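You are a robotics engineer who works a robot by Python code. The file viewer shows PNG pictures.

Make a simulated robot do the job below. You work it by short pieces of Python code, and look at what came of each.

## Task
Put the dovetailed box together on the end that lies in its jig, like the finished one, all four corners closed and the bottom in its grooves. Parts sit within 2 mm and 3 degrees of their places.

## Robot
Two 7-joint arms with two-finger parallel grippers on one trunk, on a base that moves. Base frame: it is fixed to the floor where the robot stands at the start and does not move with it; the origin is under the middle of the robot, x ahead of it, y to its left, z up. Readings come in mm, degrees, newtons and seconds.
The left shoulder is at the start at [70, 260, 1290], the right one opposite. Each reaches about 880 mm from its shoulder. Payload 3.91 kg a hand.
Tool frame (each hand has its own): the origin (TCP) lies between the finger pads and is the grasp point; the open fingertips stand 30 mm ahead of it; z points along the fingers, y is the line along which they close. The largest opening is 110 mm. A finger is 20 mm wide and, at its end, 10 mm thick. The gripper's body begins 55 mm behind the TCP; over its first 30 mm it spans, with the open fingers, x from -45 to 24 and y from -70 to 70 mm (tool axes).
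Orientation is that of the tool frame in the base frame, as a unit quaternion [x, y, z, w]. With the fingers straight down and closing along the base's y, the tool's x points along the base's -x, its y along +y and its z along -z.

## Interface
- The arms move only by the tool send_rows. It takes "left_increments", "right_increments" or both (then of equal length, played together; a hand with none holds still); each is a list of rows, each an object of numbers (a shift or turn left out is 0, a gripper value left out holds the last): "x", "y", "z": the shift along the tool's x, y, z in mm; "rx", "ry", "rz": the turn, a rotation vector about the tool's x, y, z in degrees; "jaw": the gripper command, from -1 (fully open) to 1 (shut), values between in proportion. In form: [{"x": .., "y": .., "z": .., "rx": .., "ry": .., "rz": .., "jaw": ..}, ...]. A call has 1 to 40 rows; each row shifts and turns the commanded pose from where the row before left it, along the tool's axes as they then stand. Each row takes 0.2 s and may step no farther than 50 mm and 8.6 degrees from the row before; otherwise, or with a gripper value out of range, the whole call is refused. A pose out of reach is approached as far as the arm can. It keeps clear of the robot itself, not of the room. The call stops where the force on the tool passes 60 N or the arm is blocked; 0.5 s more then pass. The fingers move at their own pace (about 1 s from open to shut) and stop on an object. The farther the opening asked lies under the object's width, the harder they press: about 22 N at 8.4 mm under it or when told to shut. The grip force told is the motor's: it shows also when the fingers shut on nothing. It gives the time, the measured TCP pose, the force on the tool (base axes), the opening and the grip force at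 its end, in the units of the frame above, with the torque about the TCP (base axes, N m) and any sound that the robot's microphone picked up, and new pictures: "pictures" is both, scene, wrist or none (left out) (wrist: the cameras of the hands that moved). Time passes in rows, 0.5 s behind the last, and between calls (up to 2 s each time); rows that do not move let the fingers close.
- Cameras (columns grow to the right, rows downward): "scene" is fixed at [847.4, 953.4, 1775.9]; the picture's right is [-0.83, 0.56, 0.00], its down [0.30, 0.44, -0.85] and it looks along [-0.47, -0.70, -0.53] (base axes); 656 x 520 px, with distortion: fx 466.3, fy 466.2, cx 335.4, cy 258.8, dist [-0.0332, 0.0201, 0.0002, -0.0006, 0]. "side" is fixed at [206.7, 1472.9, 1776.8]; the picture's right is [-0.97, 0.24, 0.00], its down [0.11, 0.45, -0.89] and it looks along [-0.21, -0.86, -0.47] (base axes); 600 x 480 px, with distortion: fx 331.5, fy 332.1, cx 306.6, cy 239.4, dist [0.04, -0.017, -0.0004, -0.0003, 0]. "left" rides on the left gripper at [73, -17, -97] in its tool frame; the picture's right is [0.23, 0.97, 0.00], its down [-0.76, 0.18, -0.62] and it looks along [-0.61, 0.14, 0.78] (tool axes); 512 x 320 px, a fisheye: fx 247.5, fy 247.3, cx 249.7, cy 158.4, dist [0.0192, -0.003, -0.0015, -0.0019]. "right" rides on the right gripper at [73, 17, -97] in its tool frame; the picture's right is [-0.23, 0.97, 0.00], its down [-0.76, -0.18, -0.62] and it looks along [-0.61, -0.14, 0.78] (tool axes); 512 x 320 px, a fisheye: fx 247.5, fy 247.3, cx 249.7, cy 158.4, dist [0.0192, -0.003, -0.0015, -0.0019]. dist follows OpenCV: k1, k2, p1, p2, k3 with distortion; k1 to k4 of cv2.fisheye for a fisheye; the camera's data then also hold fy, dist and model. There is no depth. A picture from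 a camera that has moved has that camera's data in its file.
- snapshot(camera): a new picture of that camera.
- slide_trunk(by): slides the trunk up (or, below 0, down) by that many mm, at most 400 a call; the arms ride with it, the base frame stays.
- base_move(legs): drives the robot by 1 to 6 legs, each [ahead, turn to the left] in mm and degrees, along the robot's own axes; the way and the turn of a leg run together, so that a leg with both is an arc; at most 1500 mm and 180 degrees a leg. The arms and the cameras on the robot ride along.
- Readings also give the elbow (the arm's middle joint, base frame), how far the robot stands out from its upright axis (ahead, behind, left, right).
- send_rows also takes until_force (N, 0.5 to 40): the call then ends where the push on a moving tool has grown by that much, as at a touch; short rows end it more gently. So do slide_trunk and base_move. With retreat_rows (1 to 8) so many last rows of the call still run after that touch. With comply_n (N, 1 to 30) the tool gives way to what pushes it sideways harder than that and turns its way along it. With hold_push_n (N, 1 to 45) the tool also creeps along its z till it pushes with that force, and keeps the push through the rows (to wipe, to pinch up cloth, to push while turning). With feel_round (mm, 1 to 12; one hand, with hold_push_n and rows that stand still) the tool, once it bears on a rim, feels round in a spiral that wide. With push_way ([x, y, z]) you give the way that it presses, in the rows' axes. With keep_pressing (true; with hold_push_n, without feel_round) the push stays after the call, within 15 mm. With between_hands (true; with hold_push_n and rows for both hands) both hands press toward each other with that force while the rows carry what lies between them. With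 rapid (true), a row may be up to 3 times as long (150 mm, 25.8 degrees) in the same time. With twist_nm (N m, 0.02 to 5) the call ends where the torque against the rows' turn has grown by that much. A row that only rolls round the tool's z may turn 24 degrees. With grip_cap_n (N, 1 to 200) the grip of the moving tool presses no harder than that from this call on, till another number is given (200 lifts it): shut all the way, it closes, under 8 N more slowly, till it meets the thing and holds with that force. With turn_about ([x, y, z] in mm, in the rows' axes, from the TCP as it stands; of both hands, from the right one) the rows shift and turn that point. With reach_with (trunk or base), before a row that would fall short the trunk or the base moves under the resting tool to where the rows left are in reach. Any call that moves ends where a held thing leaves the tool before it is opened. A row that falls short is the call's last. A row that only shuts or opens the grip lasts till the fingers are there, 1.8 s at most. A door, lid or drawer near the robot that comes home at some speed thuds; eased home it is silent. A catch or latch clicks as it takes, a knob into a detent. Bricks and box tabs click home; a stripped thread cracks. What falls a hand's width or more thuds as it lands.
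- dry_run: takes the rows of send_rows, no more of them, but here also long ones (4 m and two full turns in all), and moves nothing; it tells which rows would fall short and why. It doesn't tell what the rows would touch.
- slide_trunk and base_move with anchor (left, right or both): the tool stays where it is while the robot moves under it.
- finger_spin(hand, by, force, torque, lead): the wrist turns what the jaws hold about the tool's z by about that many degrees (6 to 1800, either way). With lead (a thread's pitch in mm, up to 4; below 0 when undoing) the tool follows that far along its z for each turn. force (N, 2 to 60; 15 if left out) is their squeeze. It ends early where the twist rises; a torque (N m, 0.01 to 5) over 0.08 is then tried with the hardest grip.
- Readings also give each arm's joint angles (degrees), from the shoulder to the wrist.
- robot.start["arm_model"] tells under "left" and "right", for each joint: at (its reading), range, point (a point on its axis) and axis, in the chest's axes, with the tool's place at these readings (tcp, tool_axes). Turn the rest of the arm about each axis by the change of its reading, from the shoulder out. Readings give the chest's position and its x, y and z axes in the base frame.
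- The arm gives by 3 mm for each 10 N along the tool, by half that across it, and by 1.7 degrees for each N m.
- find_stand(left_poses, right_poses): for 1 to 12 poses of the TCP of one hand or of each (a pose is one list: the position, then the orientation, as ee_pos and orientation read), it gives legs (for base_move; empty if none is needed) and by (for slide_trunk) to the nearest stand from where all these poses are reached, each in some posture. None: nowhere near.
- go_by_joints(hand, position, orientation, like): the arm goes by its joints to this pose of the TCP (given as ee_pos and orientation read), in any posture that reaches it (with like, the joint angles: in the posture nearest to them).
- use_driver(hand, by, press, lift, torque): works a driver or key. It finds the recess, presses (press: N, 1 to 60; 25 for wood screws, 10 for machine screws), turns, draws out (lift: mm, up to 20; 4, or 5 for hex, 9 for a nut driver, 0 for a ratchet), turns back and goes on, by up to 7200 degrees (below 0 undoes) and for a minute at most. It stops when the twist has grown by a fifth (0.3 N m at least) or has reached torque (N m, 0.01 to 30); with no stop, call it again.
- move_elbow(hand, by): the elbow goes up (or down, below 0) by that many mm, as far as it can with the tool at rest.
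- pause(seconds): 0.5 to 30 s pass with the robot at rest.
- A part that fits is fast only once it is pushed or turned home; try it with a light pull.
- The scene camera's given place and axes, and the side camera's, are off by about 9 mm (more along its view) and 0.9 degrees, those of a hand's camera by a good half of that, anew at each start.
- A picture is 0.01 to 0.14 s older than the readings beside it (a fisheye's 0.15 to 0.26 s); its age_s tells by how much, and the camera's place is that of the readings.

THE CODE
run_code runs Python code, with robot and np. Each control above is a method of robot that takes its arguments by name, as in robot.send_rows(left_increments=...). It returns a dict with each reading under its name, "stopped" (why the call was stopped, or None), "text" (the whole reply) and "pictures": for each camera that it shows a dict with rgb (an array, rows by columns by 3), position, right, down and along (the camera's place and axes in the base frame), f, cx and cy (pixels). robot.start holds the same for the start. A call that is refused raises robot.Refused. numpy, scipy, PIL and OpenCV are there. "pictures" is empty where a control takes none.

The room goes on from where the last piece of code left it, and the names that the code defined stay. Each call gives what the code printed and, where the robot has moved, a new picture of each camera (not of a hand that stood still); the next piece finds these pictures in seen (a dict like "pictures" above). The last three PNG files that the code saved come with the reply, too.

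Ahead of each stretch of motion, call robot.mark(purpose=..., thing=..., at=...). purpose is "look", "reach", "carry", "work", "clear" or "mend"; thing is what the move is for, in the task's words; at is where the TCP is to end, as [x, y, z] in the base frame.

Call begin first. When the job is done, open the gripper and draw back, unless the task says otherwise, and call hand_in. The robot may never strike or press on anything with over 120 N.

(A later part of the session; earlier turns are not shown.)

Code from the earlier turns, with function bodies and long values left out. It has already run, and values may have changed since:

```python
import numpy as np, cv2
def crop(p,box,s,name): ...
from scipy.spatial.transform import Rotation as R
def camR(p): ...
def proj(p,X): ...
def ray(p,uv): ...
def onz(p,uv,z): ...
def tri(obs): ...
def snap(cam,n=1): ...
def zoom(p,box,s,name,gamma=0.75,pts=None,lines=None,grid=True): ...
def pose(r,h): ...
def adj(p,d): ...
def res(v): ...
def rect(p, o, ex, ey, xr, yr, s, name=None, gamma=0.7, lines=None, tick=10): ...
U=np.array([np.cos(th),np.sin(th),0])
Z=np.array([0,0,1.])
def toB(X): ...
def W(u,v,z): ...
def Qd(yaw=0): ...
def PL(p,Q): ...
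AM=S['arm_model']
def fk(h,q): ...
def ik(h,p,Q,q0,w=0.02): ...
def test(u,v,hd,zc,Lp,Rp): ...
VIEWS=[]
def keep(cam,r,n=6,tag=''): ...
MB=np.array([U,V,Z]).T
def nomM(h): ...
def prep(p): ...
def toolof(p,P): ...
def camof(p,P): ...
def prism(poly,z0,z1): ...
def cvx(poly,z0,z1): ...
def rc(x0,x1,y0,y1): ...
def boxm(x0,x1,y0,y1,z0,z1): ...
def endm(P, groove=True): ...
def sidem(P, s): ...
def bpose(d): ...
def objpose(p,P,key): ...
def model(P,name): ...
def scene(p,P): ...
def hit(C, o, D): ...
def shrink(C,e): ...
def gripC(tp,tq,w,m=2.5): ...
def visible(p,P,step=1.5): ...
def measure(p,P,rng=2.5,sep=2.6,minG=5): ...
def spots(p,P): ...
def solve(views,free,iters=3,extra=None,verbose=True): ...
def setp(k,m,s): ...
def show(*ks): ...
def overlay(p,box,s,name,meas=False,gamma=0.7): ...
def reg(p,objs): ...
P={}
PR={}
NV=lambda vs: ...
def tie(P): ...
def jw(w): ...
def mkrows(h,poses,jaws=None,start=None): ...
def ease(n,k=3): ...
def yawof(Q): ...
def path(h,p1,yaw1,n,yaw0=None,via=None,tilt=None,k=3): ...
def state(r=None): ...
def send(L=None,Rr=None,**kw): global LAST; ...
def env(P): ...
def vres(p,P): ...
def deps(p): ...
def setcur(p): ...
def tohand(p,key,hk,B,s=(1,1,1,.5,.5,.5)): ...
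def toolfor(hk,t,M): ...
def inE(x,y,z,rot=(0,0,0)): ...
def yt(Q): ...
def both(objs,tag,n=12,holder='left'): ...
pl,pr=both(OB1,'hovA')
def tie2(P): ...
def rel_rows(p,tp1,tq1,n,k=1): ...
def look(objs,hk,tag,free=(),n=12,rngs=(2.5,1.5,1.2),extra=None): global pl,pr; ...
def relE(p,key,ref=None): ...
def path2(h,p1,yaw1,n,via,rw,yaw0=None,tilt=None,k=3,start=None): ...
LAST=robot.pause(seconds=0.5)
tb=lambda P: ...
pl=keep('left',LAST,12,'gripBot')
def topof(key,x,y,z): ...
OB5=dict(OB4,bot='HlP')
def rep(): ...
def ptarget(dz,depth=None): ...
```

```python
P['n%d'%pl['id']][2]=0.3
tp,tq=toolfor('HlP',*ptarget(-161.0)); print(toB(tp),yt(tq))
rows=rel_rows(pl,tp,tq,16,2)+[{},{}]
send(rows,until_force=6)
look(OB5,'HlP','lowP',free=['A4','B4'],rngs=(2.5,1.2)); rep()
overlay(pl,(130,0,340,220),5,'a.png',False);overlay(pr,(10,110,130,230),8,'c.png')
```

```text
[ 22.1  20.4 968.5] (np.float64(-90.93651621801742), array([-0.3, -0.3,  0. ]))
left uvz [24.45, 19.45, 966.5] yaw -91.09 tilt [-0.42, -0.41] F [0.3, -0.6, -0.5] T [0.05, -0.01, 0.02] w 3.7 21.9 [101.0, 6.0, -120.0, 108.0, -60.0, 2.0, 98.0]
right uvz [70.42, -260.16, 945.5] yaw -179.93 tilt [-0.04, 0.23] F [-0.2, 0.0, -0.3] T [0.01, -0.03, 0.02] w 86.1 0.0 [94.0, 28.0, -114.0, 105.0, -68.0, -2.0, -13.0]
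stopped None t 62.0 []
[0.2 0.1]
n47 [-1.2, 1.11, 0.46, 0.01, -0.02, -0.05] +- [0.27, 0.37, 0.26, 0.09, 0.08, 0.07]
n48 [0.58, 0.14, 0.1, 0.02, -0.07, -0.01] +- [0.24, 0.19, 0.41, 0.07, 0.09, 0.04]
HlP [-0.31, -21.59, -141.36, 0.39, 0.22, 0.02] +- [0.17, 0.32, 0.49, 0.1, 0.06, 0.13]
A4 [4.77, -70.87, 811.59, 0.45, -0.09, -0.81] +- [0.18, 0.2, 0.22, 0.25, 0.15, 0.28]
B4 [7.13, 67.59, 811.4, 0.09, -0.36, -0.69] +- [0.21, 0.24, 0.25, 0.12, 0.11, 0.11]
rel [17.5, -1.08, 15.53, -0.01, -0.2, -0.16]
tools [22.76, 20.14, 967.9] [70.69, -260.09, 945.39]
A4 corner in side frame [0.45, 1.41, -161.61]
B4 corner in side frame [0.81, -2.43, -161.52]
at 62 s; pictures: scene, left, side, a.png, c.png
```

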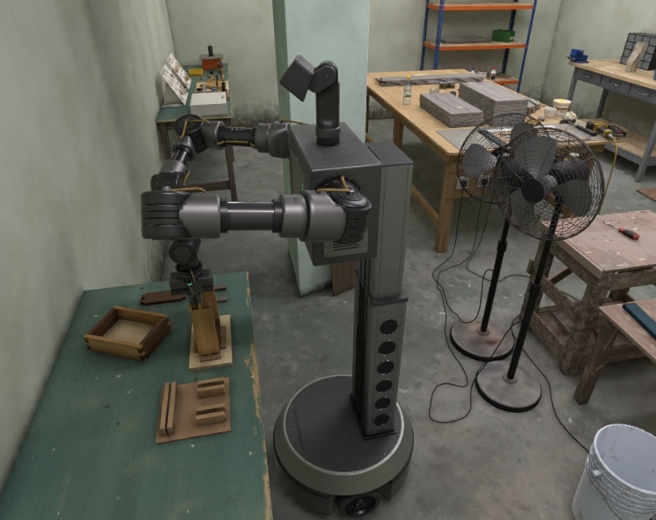

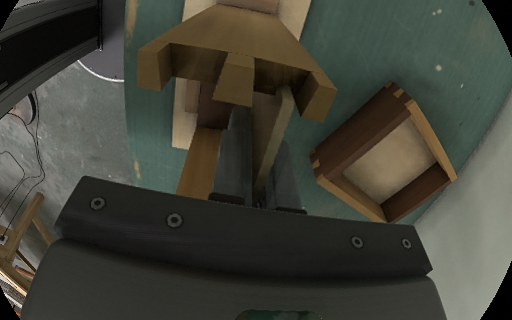

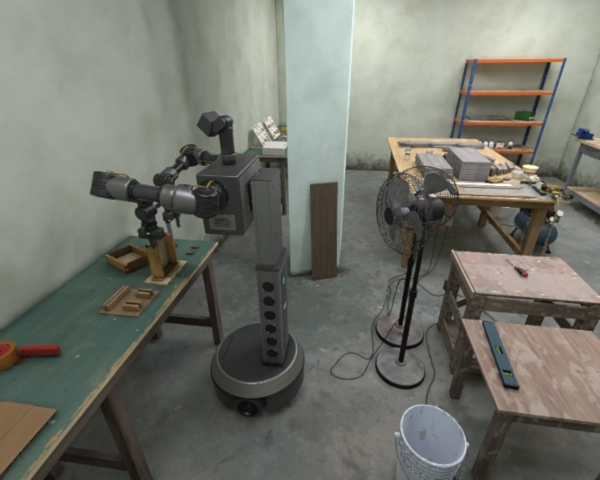

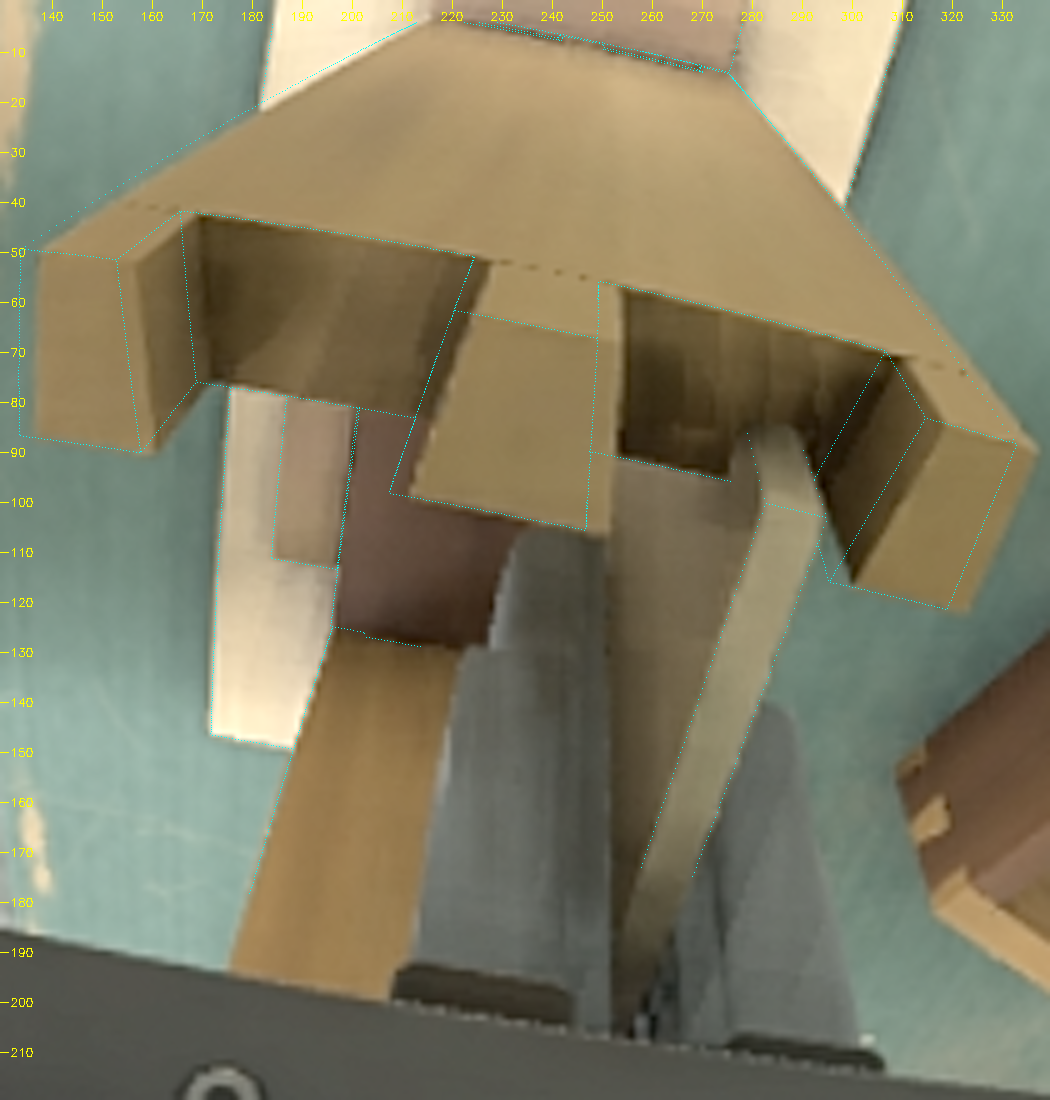

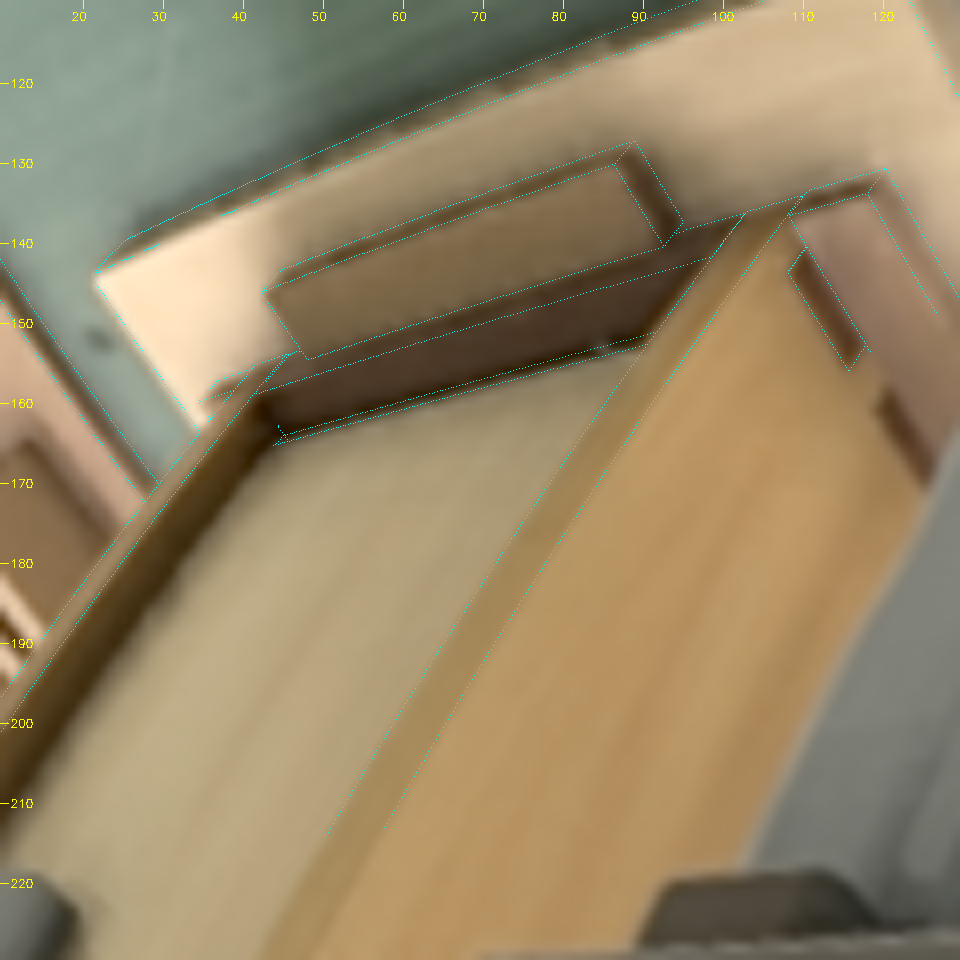

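```python
pl['PT']=[('B','-w,t,L',(137.3,50)),('B','-w,-t,L',(136.6,87)),('B','w,t,L',(337.5,89.5)),('B','w,-t,L',(323,122.7)),('B','c-ci,-t,L',(211.3,98.7)),('B','ci-c,-t,L',(251.3,106.7)),('B','hi+c,-t,L',(299.6,117.2))]
setp('e1d',P['e1c'],[.5,.3,0,0,0,.3]); PR['B4']=(PR['B4'][0],np.array([.6,.3,.3,.3,.4,.4]));PR['A4']=(PR['A4'][0],np.array([.6,.3,.3,.3,.4,.4]))
for p in(pl,pr): p['objs']['e1']='e1d'; p['M']=[m for m in p['M'] if m[0]!='B']
fr=NV([pl,pr])+['HlP','A4','B4','e1d']
solve([pl,pr],fr,3)
for rng in(1.5,1.2):
    for p in(pl,pr): measure(p,P,rng)
    print(solve([pl,pr],fr,2))
show(*fr); rep()
for k in('HlP','A4','B4'): print(k,np.round(relE(pl,k),2).tolist())
overlay(pl,(130,0,340,220),5,'a.png',False)
```

```text
[0.2 0.1]
[0.2 0.1]
n47 [-1.29, 1.29, 0.35, -0.04, -0.09, 0.01] +- [0.28, 0.37, 0.24, 0.1, 0.09, 0.07]
n48 [0.69, 0.12, 0.08, 0.04, -0.01, -0.06] +- [0.24, 0.19, 0.41, 0.07, 0.09, 0.04]
HlP [-0.31, -21.57, -141.36, 0.38, 0.22, 0.03] +- [0.17, 0.32, 0.49, 0.1, 0.06, 0.13]
A4 [4.95, -70.8, 811.57, 0.38, -0.14, -0.79] +- [0.23, 0.2, 0.22, 0.25, 0.2, 0.37]
B4 [7.26, 67.25, 811.62, -0.09, -0.06, -0.82] +- [0.23, 0.23, 0.25, 0.11, 0.12, 0.1]
e1d [5.76, -1.07, 811.16, 0.0, 0.0, -0.87] +- [0.27, 0.3, 0.0, 0.0, 0.0, 0.24]
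A4 corner in side frame [0.42, 1.42, -161.69]
B4 corner in side frame [0.58, -1.99, -161.78]
HlP [17.36, -1.0, 15.43, -0.03, -0.28, -0.17]
A4 [0.25, -69.73, 0.41, 0.38, -0.14, 0.08]
B4 [0.47, 68.34, 0.46, -0.08, -0.07, 0.05]
at 62 s; pictures: a.png
```

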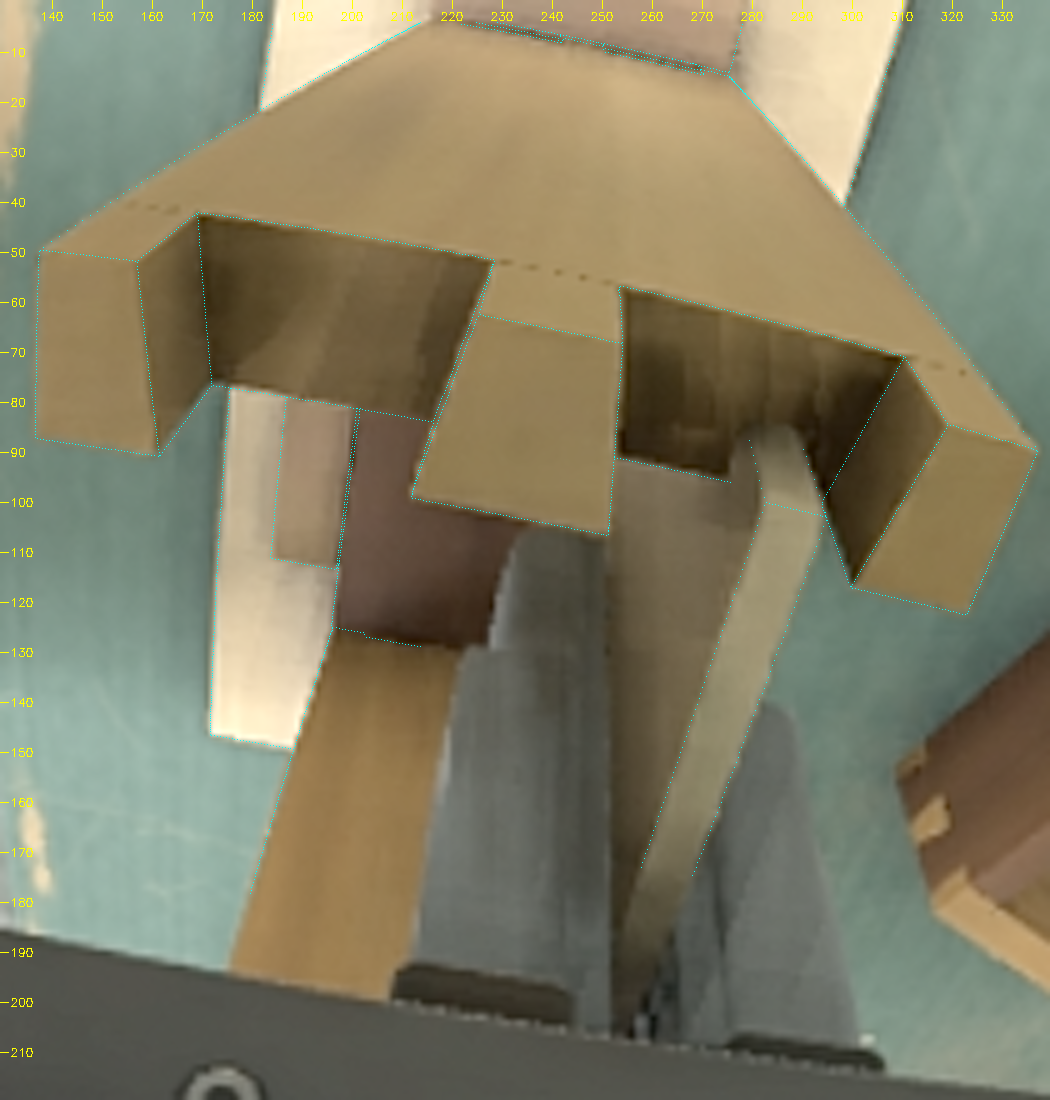

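```python
send([dict(x=0.3,y=-0.1,rx=0.13,z=0.7),dict(x=0.3,y=-0.1,rx=0.13,z=0.7),dict(z=1),dict(z=1),dict(z=1)]+[dict(z=1.3)]*5+[{}],until_force=7)
OB5['e1']='e1d'
for k in('A4','B4'): PR[k]=(P[k].copy(),PR[k][1])
look(OB5,'HlP','seatP',free=['A4','B4'],rngs=(4,2,1.2)); rep()
for k in('HlP','A4','B4'): print(k,np.round(relE(pl,k),2).tolist())
overlay(pl,(130,0,340,220),5,'a.png',False);overlay(pr,(10,110,130,230),8,'c.png')
```

```text
left uvz [23.11, 19.57, 959.7] yaw -91.09 tilt [-0.2, -0.28] F [0.3, -0.7, 0.5] T [0.05, 0.02, -0.02] w 3.7 22.8 [100.0, 6.0, -120.0, 108.0, -60.0, 1.0, 97.0]
right uvz [70.34, -260.51, 945.3] yaw -179.93 tilt [-0.04, 0.23] F [-0.1, -0.8, -0.6] T [0.01, -0.02, 0.04] w 86.1 0.1 [94.0, 28.0, -114.0, 105.0, -68.0, -2.0, -13.0]
stopped stopped in row 11 (left hand): the force on the tool changed by as much as was asked; the commanded pose now lies on the row's line, as far along as the tool got t 64.7 []
[0.1 0.1]
n49 [-0.58, 1.08, -0.4, -0.04, -0.1, 0.07] +- [0.26, 0.36, 0.23, 0.09, 0.09, 0.07]
n50 [0.96, 0.59, -0.07, 0.02, -0.01, -0.06] +- [0.23, 0.18, 0.4, 0.07, 0.09, 0.04]
HlP [-0.3, -21.43, -141.46, 0.31, 0.22, 0.03] +- [0.17, 0.33, 0.5, 0.11, 0.06, 0.13]
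A4 [4.98, -70.7, 811.7, 0.33, -0.25, -0.66] +- [0.22, 0.2, 0.22, 0.25, 0.21, 0.37]
B4 [7.06, 67.23, 811.66, -0.0, -0.15, -0.7] +- [0.21, 0.22, 0.24, 0.11, 0.12, 0.09]
rel [16.92, -0.2, 7.08, 0.13, -0.23, -0.13]
tools [22.26, 20.34, 959.64] [70.8, -259.88, 945.02]
A4 corner in side frame [-0.0, 2.02, -170.39]
B4 corner in side frame [0.3, -1.18, -170.0]
HlP [16.92, -0.2, 7.08, 0.13, -0.23, -0.13]
A4 [0.28, -69.63, 0.53, 0.33, -0.25, 0.21]
B4 [0.26, 68.32, 0.49, -0.0, -0.15, 0.17]
at 65 s; pictures: scene, left, side, a.png, c.png
```

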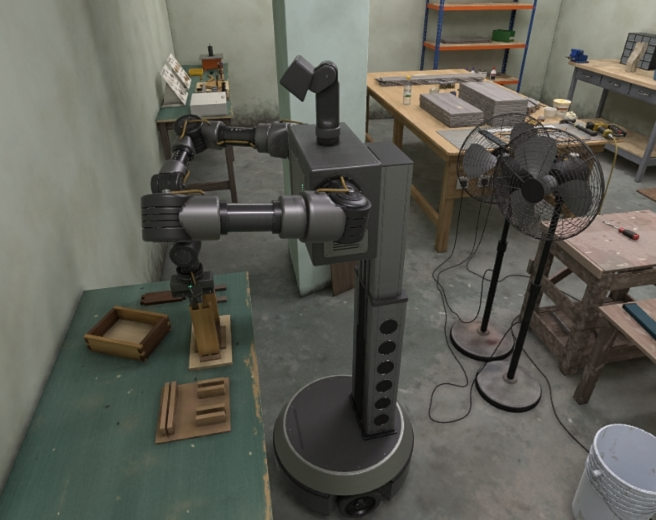

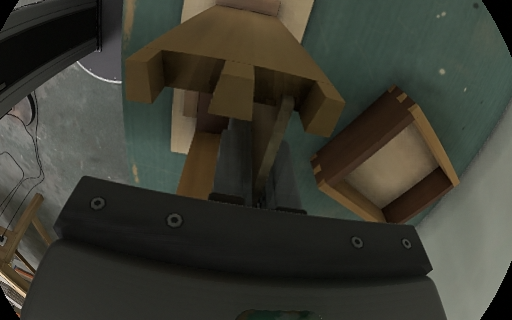

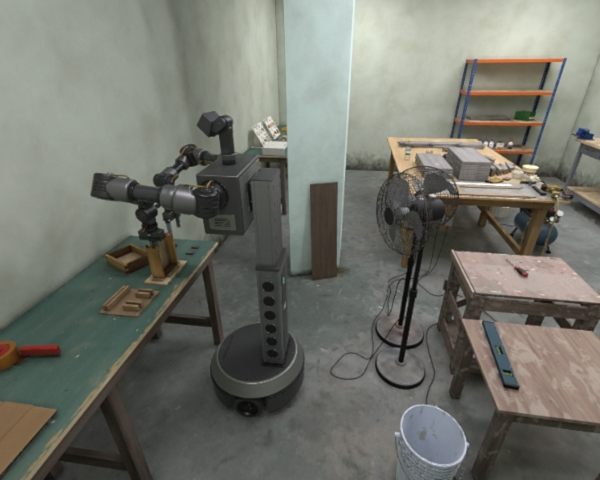

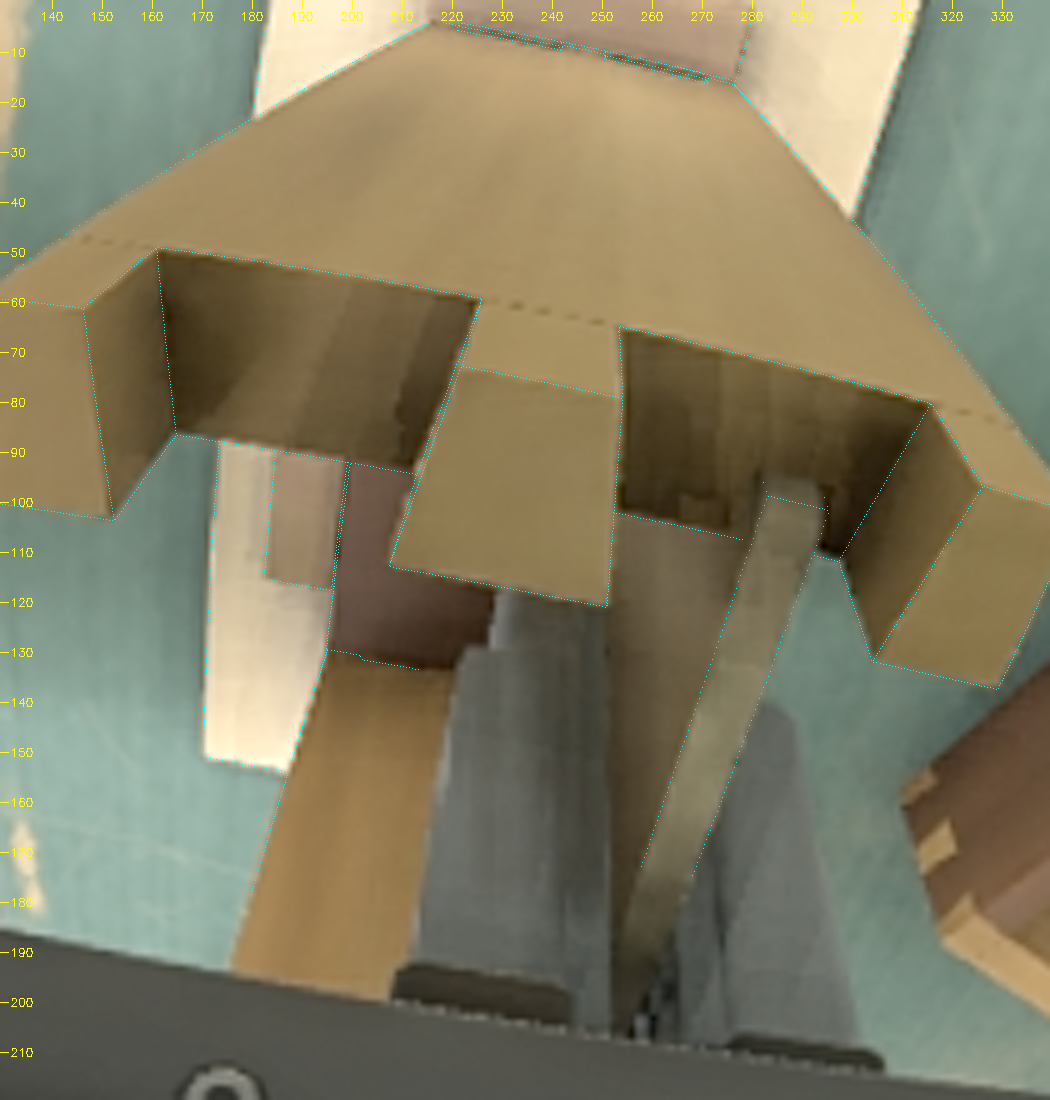

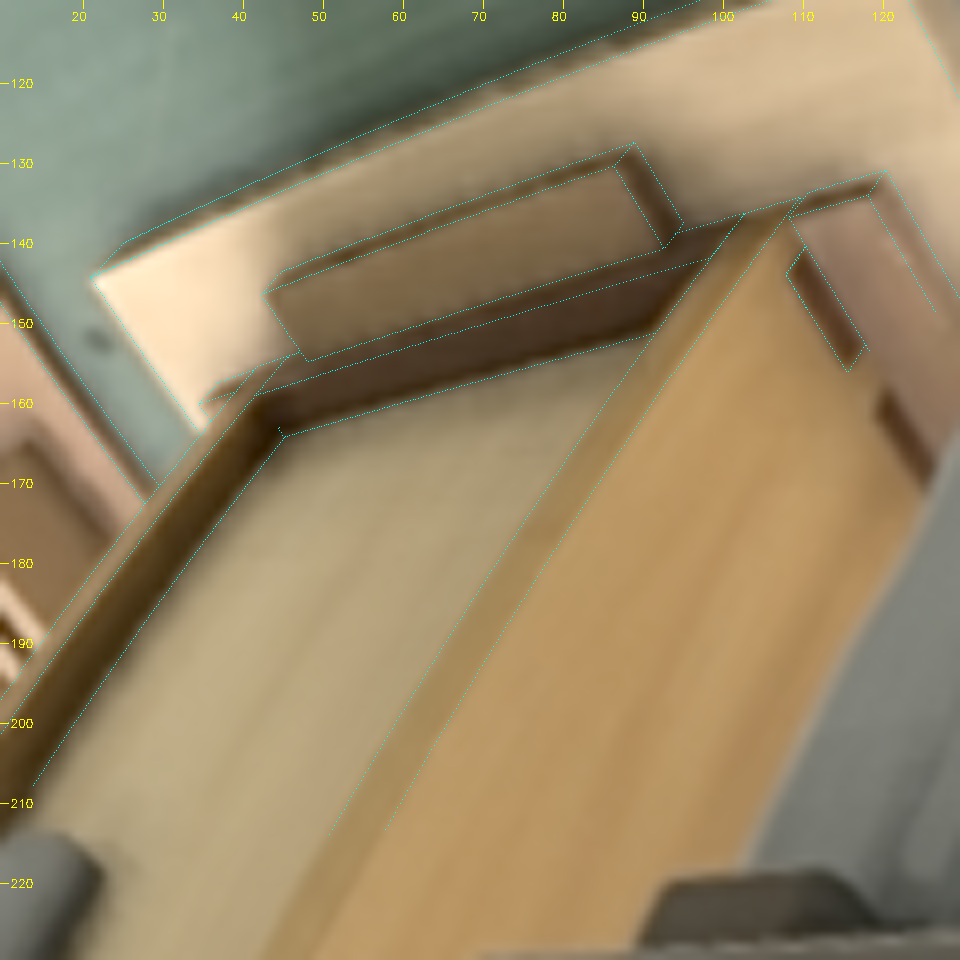

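```python
def tiltQ(yaw,a):  # fingers swung by a degrees away from the camera side
    return Qd(yaw)*R.from_euler('y',-a,degrees=True)
Qw=tiltQ(318,20); pw=W(-140,140,1075)
print('z axis',MB.T@Qw.apply([0,0,1]))
t,M=nomM('left'); q=dict(camof(pl,P)); q['position']=pw+Qw.apply(t); q['right'],q['down'],q['along']=(Qw.as_matrix()@M).T
pts=np.array([W(u,v,1000) for v in(73,-77) for u in(-24,34)]); print(proj(q,pts),hit(gripC(pw,Qw,70,0),q['position'],pts-q['position']))
ch=np.array(LAST['chest position']); Rc=R.from_matrix(np.array(LAST['chest axes']).T)
if abs(Rc.apply([1,0,0])@U)<0.99: Rc=Rc.inv()
print(toB(ch),Rc.as_euler('zyx',degrees=True))
qq,e=ik('left',Rc.inv().apply(pw-ch),Rc.inv()*Qw,np.array(LAST['left_joint angles'])); print(qq,e)
J=Rc.apply(fk('left',qq)[2])+ch; sc=camof(VIEWS[4],P); print(toB(J),proj(sc,J))
print('end px',proj(sc,[W(90,-240,1000),W(240,-240,1000)]))
for roll in(60,70):
    Qr=R.from_rotvec(U*np.radians(roll))*Qd(180); pr_=W(170,-230,1010)
    qq,e=ik('right',Rc.inv().apply(pr_-ch),Rc.inv()*Qr,np.array(LAST['right_joint angles'])); print(MB.T@Qr.apply([0,0,1]),qq,e)
```

```text
z axis [ 0.3 -0.2 -0.9]
[[254.2 163.2]
 [275.7 184.6]
 [163.6 183.1]
 [189.6 198.6]] [inf inf 0.3 0.2]
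[-426.9  -57.  1293.5] [-20.7   0.    0. ]
[ 131.9   22.9 -147.   144.   -25.7   -1.   145.2] 70.92599904091206
[[-359.6  131.7 1293.6]
 [-360.6  204.1 1293.6]
 [-283.3  249.2 1363.5]
 [ -80.6  339.3 1511.4]
 [ -79.   192.4 1329.1]
 [ -84.1  175.7 1253.6]
 [ -86.7  163.7 1200. ]] [[337.8 201.9]
 [345.4 215.5]
 [314.6 198.9]
 [202.2 152.2]
 [215.6 211.6]
 [222.4 238.3]
 [226.5 255.6]]
end px [[174.9 249.4]
 [125.8 254.9]]
[ 0.   0.9 -0.5] [ 77.1  42.9 -94.4  79.7 -33.4  38.8 -40. ] 0.0012669473451451029
[ 0.   0.9 -0.3] [ 71.   43.4 -90.3  76.5 -27.1  46.1 -40.5] 0.0014525751094958917
at 65 s; pictures: none, as the robot has not moved
```

```python
rg=np.array(AM['left']['range']); out=[]
import itertools
q0=np.array(LAST['left_joint angles'])
for u,v,z,yw,ti in itertools.product([-120,-80,-40],[150,200,250],[1050,1090],[280,300,320],[10,20,30]):
    Qw=tiltQ(yw,ti); pw=W(u,v,z); q['position']=pw+Qw.apply(t); q['right'],q['down'],q['along']=(Qw.as_matrix()@M).T
    pp=np.vstack([pts,pts+Z*25]); uv=proj(q,pp)
    for w_ in(26,110):
        hid=hit(gripC(pw,Qw,w_,0),q['position'],pp-q['position'])<1
        if hid.any() or uv[:,1].min()<8: continue
        qq,e=ik('left',Rc.inv().apply(pw-ch),Rc.inv()*Qw,q0)
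        if e>0.3: continue
        J=Rc.apply(fk('left',qq)[2])+ch; px=proj(sc,J[3:])
        out.append((round(np.linalg.norm(q['position']-W(5,0,1000))),u,v,z,yw,ti,w_,np.round(qq).tolist(),np.round(px[:2]).tolist()))
for o in sorted(out)[:25]: print(o)
```

```text
(282, -40, 150, 1050, 300, 30, 110, [104.0, 53.0, -114.0, 144.0, -48.0, -18.0, 112.0], [[241.0, 284.0], [221.0, 248.0]])
(287, -40, 150, 1050, 280, 30, 110, [100.0, 55.0, -108.0, 137.0, -49.0, -3.0, 88.0], [[248.0, 296.0], [209.0, 254.0]])
(299, -40, 150, 1090, 300, 20, 110, [117.0, 44.0, -116.0, 143.0, -55.0, -5.0, 125.0], [[222.0, 234.0], [215.0, 214.0]])
(303, -40, 150, 1090, 280, 20, 110, [113.0, 47.0, -110.0, 139.0, -56.0, 4.0, 101.0], [[227.0, 251.0], [206.0, 218.0]])
(303, -40, 150, 1090, 280, 30, 110, [108.0, 56.0, -107.0, 139.0, -51.0, 3.0, 93.0], [[251.0, 280.0], [210.0, 236.0]])
(340, -40, 200, 1090, 300, 30, 26, [113.0, 64.0, -113.0, 144.0, -52.0, -5.0, 107.0], [[284.0, 287.0], [228.0, 242.0]])
(340, -40, 200, 1090, 300, 30, 110, [113.0, 64.0, -113.0, 144.0, -52.0, -5.0, 107.0], [[284.0, 287.0], [228.0, 242.0]])
(346, -40, 200, 1090, 280, 30, 110, [108.0, 65.0, -107.0, 137.0, -54.0, 9.0, 84.0], [[284.0, 295.0], [214.0, 247.0]])
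(358, -80, 200, 1090, 280, 30, 110, [135.0, 59.0, -146.0, 144.0, -34.0, 4.0, 85.0], [[290.0, 244.0], [232.0, 246.0]])
(391, -40, 250, 1090, 280, 30, 110, [109.0, 72.0, -107.0, 133.0, -58.0, 14.0, 75.0], [[315.0, 305.0], [218.0, 259.0]])
(401, -80, 250, 1090, 280, 30, 110, [111.0, 77.0, -108.0, 141.0, -59.0, 13.0, 78.0], [[334.0, 309.0], [239.0, 257.0]])
at 65 s; pictures: none, as the robot has not moved
```

```python
robot.mark(purpose='clear',thing='the bottom',at=W(-40,195,1090).tolist())
send([dict(z=0.3,jaw=jw(28))])
setcur(pr)
p0,Q0=pose(LAST,'left'); b0=toB(p0); Qw=tiltQ(282,28); pw=W(-40,195,1090); n=16
pts_=[a for a,b in path('left',pw,282,n,via=[W(b0[0],b0[1],1040),W(b0[0],b0[1],1075),W(0,90,1092)])]
ts=np.r_[np.zeros(7),ease(n-7,2)]; dr=(Qw*Q0.inv()).as_rotvec()
Lr=mkrows('left',[(a,R.from_rotvec(dr*t_)*Q0) for a,t_ in zip(pts_,ts)],[None]*9+[110]*7)+[{}]
print(np.array([toB(a) for a in pts_]))
te,Me=bpose(P['e2']); gp=te+Me@np.array([0,-22,0]); print(toB(gp))
tg=gp.copy(); tg[2]=846; g=toB(tg)
Rr=mkrows('right',path('right',tg,-180.5,n,via=[W(g[0]-15,g[1],915)]))+[{}]
print(robot.dry_run(left_increments=Lr,right_increments=Rr)['text'])
```

```text
left uvz [23.77, 20.9, 958.1] yaw -91.09 tilt [-0.2, -0.28] F [0.3, 0.1, 0.0] T [0.0, 0.0, 0.02] w 27.7 0.1 [100.0, 6.0, -120.0, 108.0, -60.0, 1.0, 97.0]
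right uvz [70.44, -260.47, 945.4] yaw -179.93 tilt [-0.04, 0.23] F [-1.3, 0.1, -0.2] T [0.04, -0.01, -0.01] w 86.1 0.2 [94.0, 28.0, -114.0, 105.0, -68.0, -2.0, -13.0]
stopped None t 65.2 []
[[  23.8   20.9  963.8]
 [  23.8   20.9  975.2]
 [  23.8   20.9  992.3]
 [  23.8   20.9 1015.2]
 [  23.8   20.9 1038. ]
 [  23.7   21.2 1060.8]
 [  18.6   35.8 1076.6]
 [  11.6   56.3 1083.7]
 [   4.    77.5 1087.1]
 [  -3.8   98.9 1088.9]
 [ -11.7  120.3 1089.9]
 [ -19.8  141.6 1090.3]
 [ -27.8  163.  1090.4]
 [ -33.9  179.  1090.2]
 [ -38.   189.7 1090.1]
 [ -40.   195.  1090. ]]
[ 187.2 -263.4  799.4]
every row is in reach
at 65 s; pictures: scene, left, side
```

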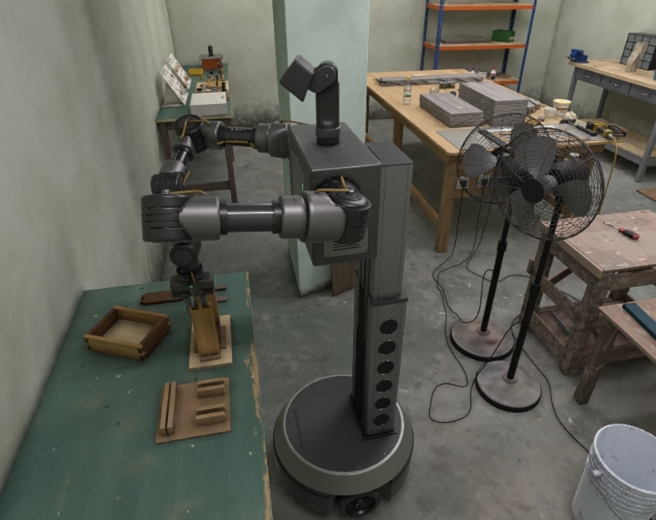

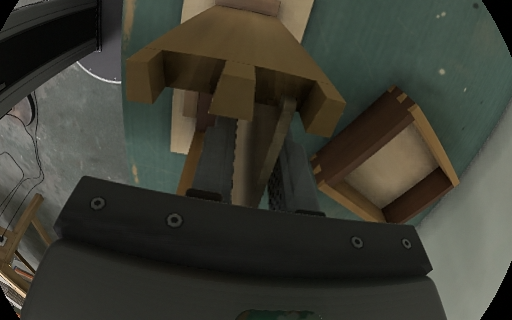

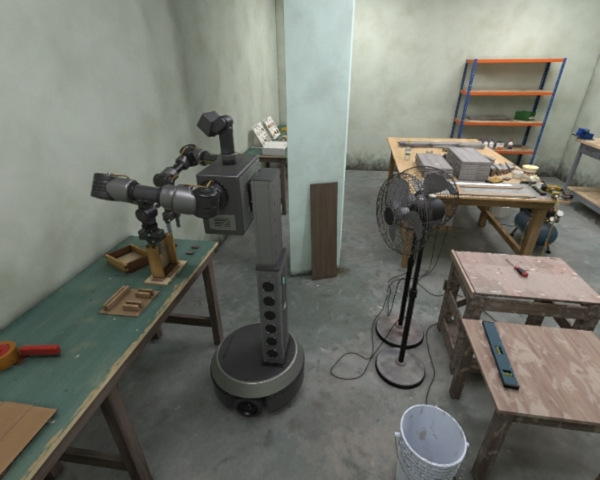

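```python
t_,M_=objpose(pl,P,'HlP'); setp('P5',np.r_[toB(t_),R.from_matrix(MB.T@M_).as_rotvec(degrees=True)],[.4,.5,.5,.2,.3,.3])
robot.mark(purpose='reach',thing='the second end',at=tg.tolist())
send(Lr+[{}],Rr+[{}])
OB6=dict(OB5,bot='P5')
pl,pr=both(OB6,'preE')
for p in(pl,pr): k='n%d'%p['id']; PR[k]=(np.zeros(6),np.array([1.2,1.2,1.2,.15,.15,.15]))
for rng in(4,2.5,1.5):
    for p in(pl,pr): measure(p,P,rng); spots(p,P)
    e=solve([pl,pr],NV([pl,pr]),2)
print(e); show(*NV([pl,pr]))
overlay(pl,(130,0,400,220),5,'a.png',True);overlay(pr,(60,0,460,230),3.4,'c.png',True)
```

```text
left uvz [-40.33, 194.81, 1089.8] yaw -77.06 tilt [-27.37, -6.26] F [0.2, 1.2, 0.4] T [-0.0, -0.02, 0.0] w 109.5 0.2 [112.0, 62.0, -112.0, 138.0, -53.0, 6.0, 89.0]
right uvz [185.98, -263.76, 846.1] yaw 179.60 tilt [-0.18, -0.27] F [0.6, -0.5, 0.1] T [-0.01, -0.04, -0.01] w 86.1 0.0 [82.0, 15.0, -120.0, 61.0, -58.0, 8.0, -38.0]
stopped None t 69.1 []
[0.2 0.5]
n51 [-0.83, 2.21, -0.85, -0.12, -0.14, 0.05] +- [0.3, 0.41, 0.24, 0.06, 0.06, 0.08]
n52 [-0.05, -0.12, 0.51, 0.19, -0.03, 0.02] +- [1.12, 0.48, 0.62, 0.08, 0.15, 0.15]
at 69 s; pictures: scene, right, left, side, a.png, c.png
```

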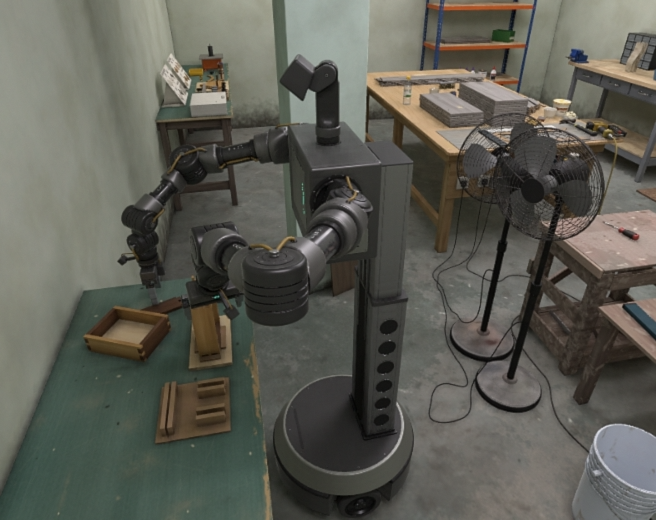

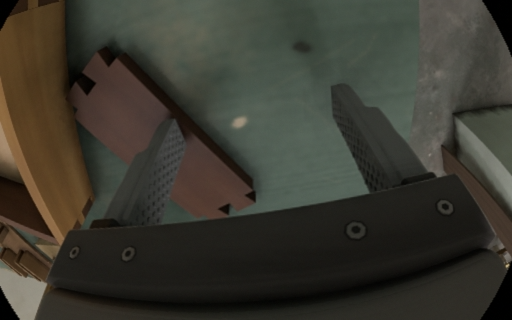

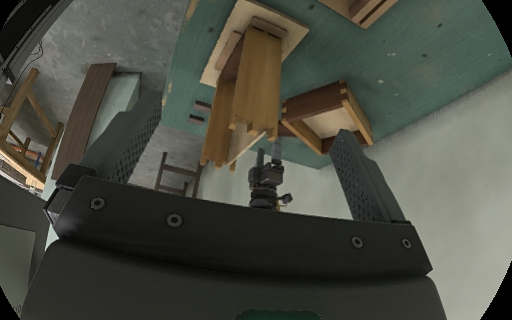

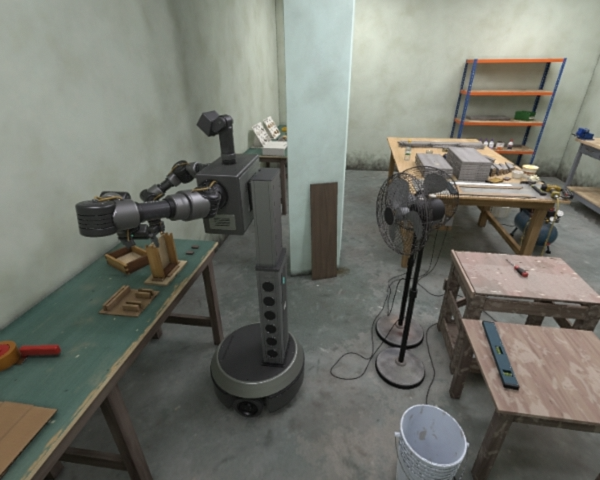

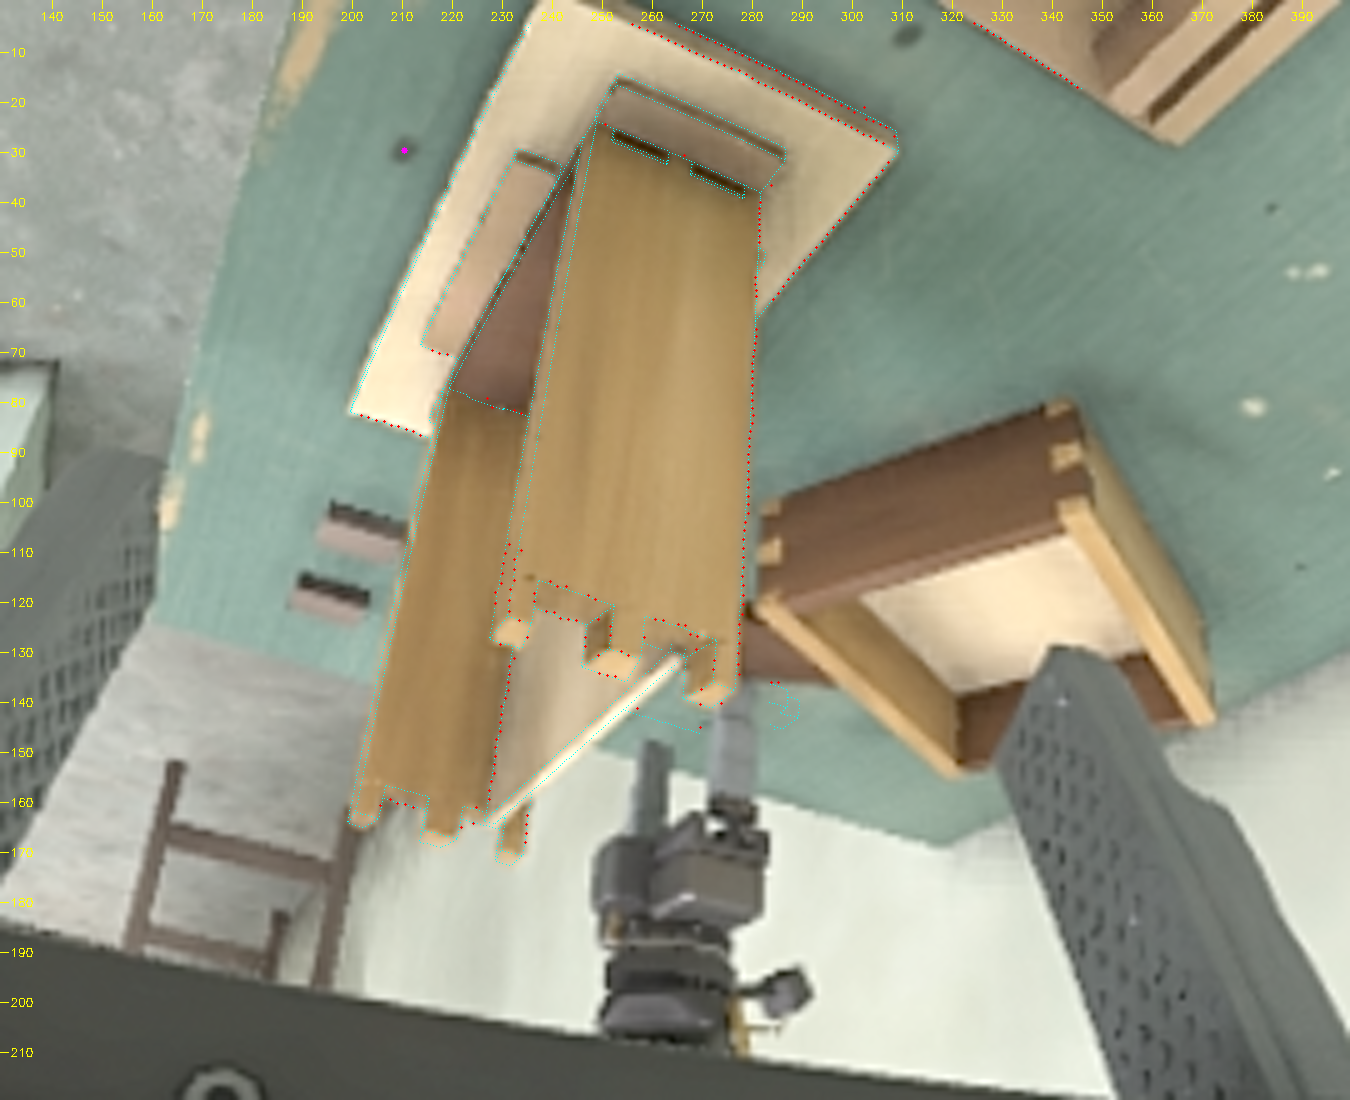

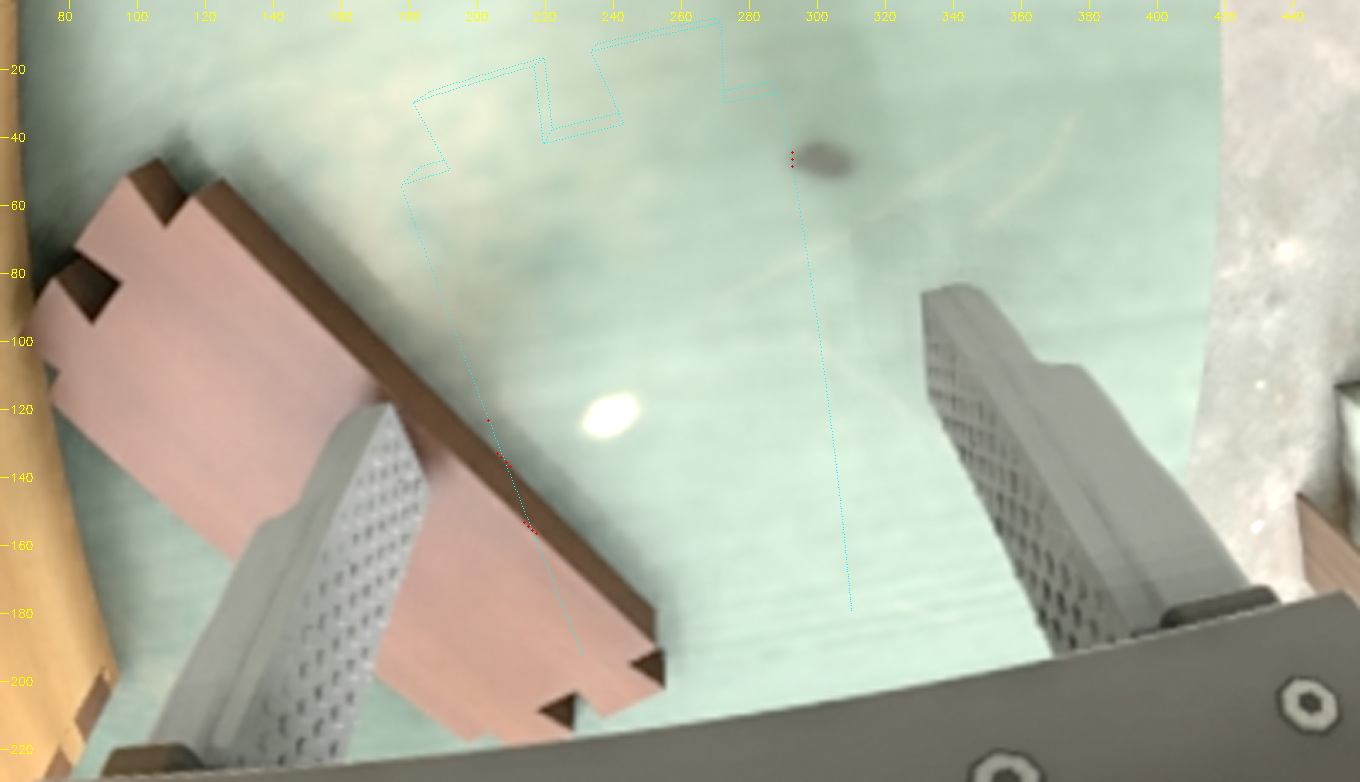

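```python
print(LAST['text'])
setp('e2b',[150,-200,P['zt'][0],0,0,120],[30,30,1,.3,.3,20])
pr['objs']['e2']='e2b'; pl['objs']['e2']='e2b'; pl['skip']=['e2']
k='n%d'%pr['id']; P[k][:]=0; pr['M']=[];pr['S']=[]
pr['PT']=[('e2','-ho,-l,T',(96.8,51.5)),('e2','-hi,T-l,T',(108.8,66)),('e2','-w,T-l,T',(115.3,57)),('e2','-ci,T-l,T',(95,83)),('e2','ci,T-l,T',(87,95)),('e2','-w,l-T,T',(252.5,189.5)),('e2','-ho,l,T',(255.5,202)),('e2','w,T-l,T',(74,117))]
print(solve([pr],['e2b'],8)); show('e2b')
for rng in(2.5,1.5): measure(pr,P,rng); spots(pr,P); print(solve([pr],['e2b',k],3))
show('e2b',k); print(pr['S'])
overlay(pr,(0,0,350,260),3.8,'a.png',True)
A1=snap('scene',8); zoom(A1,(75,255,245,365),8,'b.png')
```

```text
time_s: 69.1
left_ee_pos: [596.0, 66.6, 1089.8]
left_orientation: [0.741, 0.626, -0.184, 0.158]
left_force: [0.6, 1.1, 0.4]
left_mean force: [-0.15, -0.09, 0.2]
left_torque: [-0.01, -0.02, 0.0]
left_width: 109.5
left_finger_force: 0.2
left_joint angles: [111.8, 61.8, -111.9, 138.5, -52.7, 5.8, 88.9]
left_elbow: [597.7, 424.0, 1359.1]
right_ee_pos: [638.5, -443.0, 846.1]
right_orientation: [0.982, -0.19, 0.002, 0.002]
right_force: [0.4, -0.7, 0.1]
right_mean force: [-0.14, 0.07, -0.25]
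right_torque: [-0.02, -0.03, -0.01]
right_width: 86.1
right_finger_force: 0.0
right_joint angles: [82.2, 14.7, -119.6, 60.8, -58.5, 7.6, -38.4]
right_elbow: [435.2, -489.2, 1227.6]
left joints allow a turn about the tool's z of: [260.0, -80.0]
right joints allow a turn about the tool's z of: [230.0, -150.0]
trunk travel left (down, up): [-803.0, 137.0]
robot x, y, heading: [143.4, -31.4, -20.3]
stands out: [709.0, 284.0, 652.0, 414.0]
chest position: [145.2, -26.4, 1294.1]
chest axes: [[0.9351, -0.3543, -0.0003], [0.3543, 0.9351, 0.0], [0.0003, -0.0002, 1.0]]
[0.7]
e2b [169.88, -198.15, 798.16, 0.05, 0.03, 113.44] +- [0.19, 0.27, 0.39, 0.3, 0.27, 0.23]
[0.1]
[0.1]
e2b [169.85, -197.81, 799.43, 0.03, -0.29, 113.28] +- [1.22, 1.14, 0.6, 0.25, 0.19, 0.2]
n52 [0.09, 0.31, 1.11, 0.08, 0.05, -0.01] +- [1.19, 1.16, 0.68, 0.1, 0.14, 0.15]
[]
at 69 s; pictures: a.png, b.png
```

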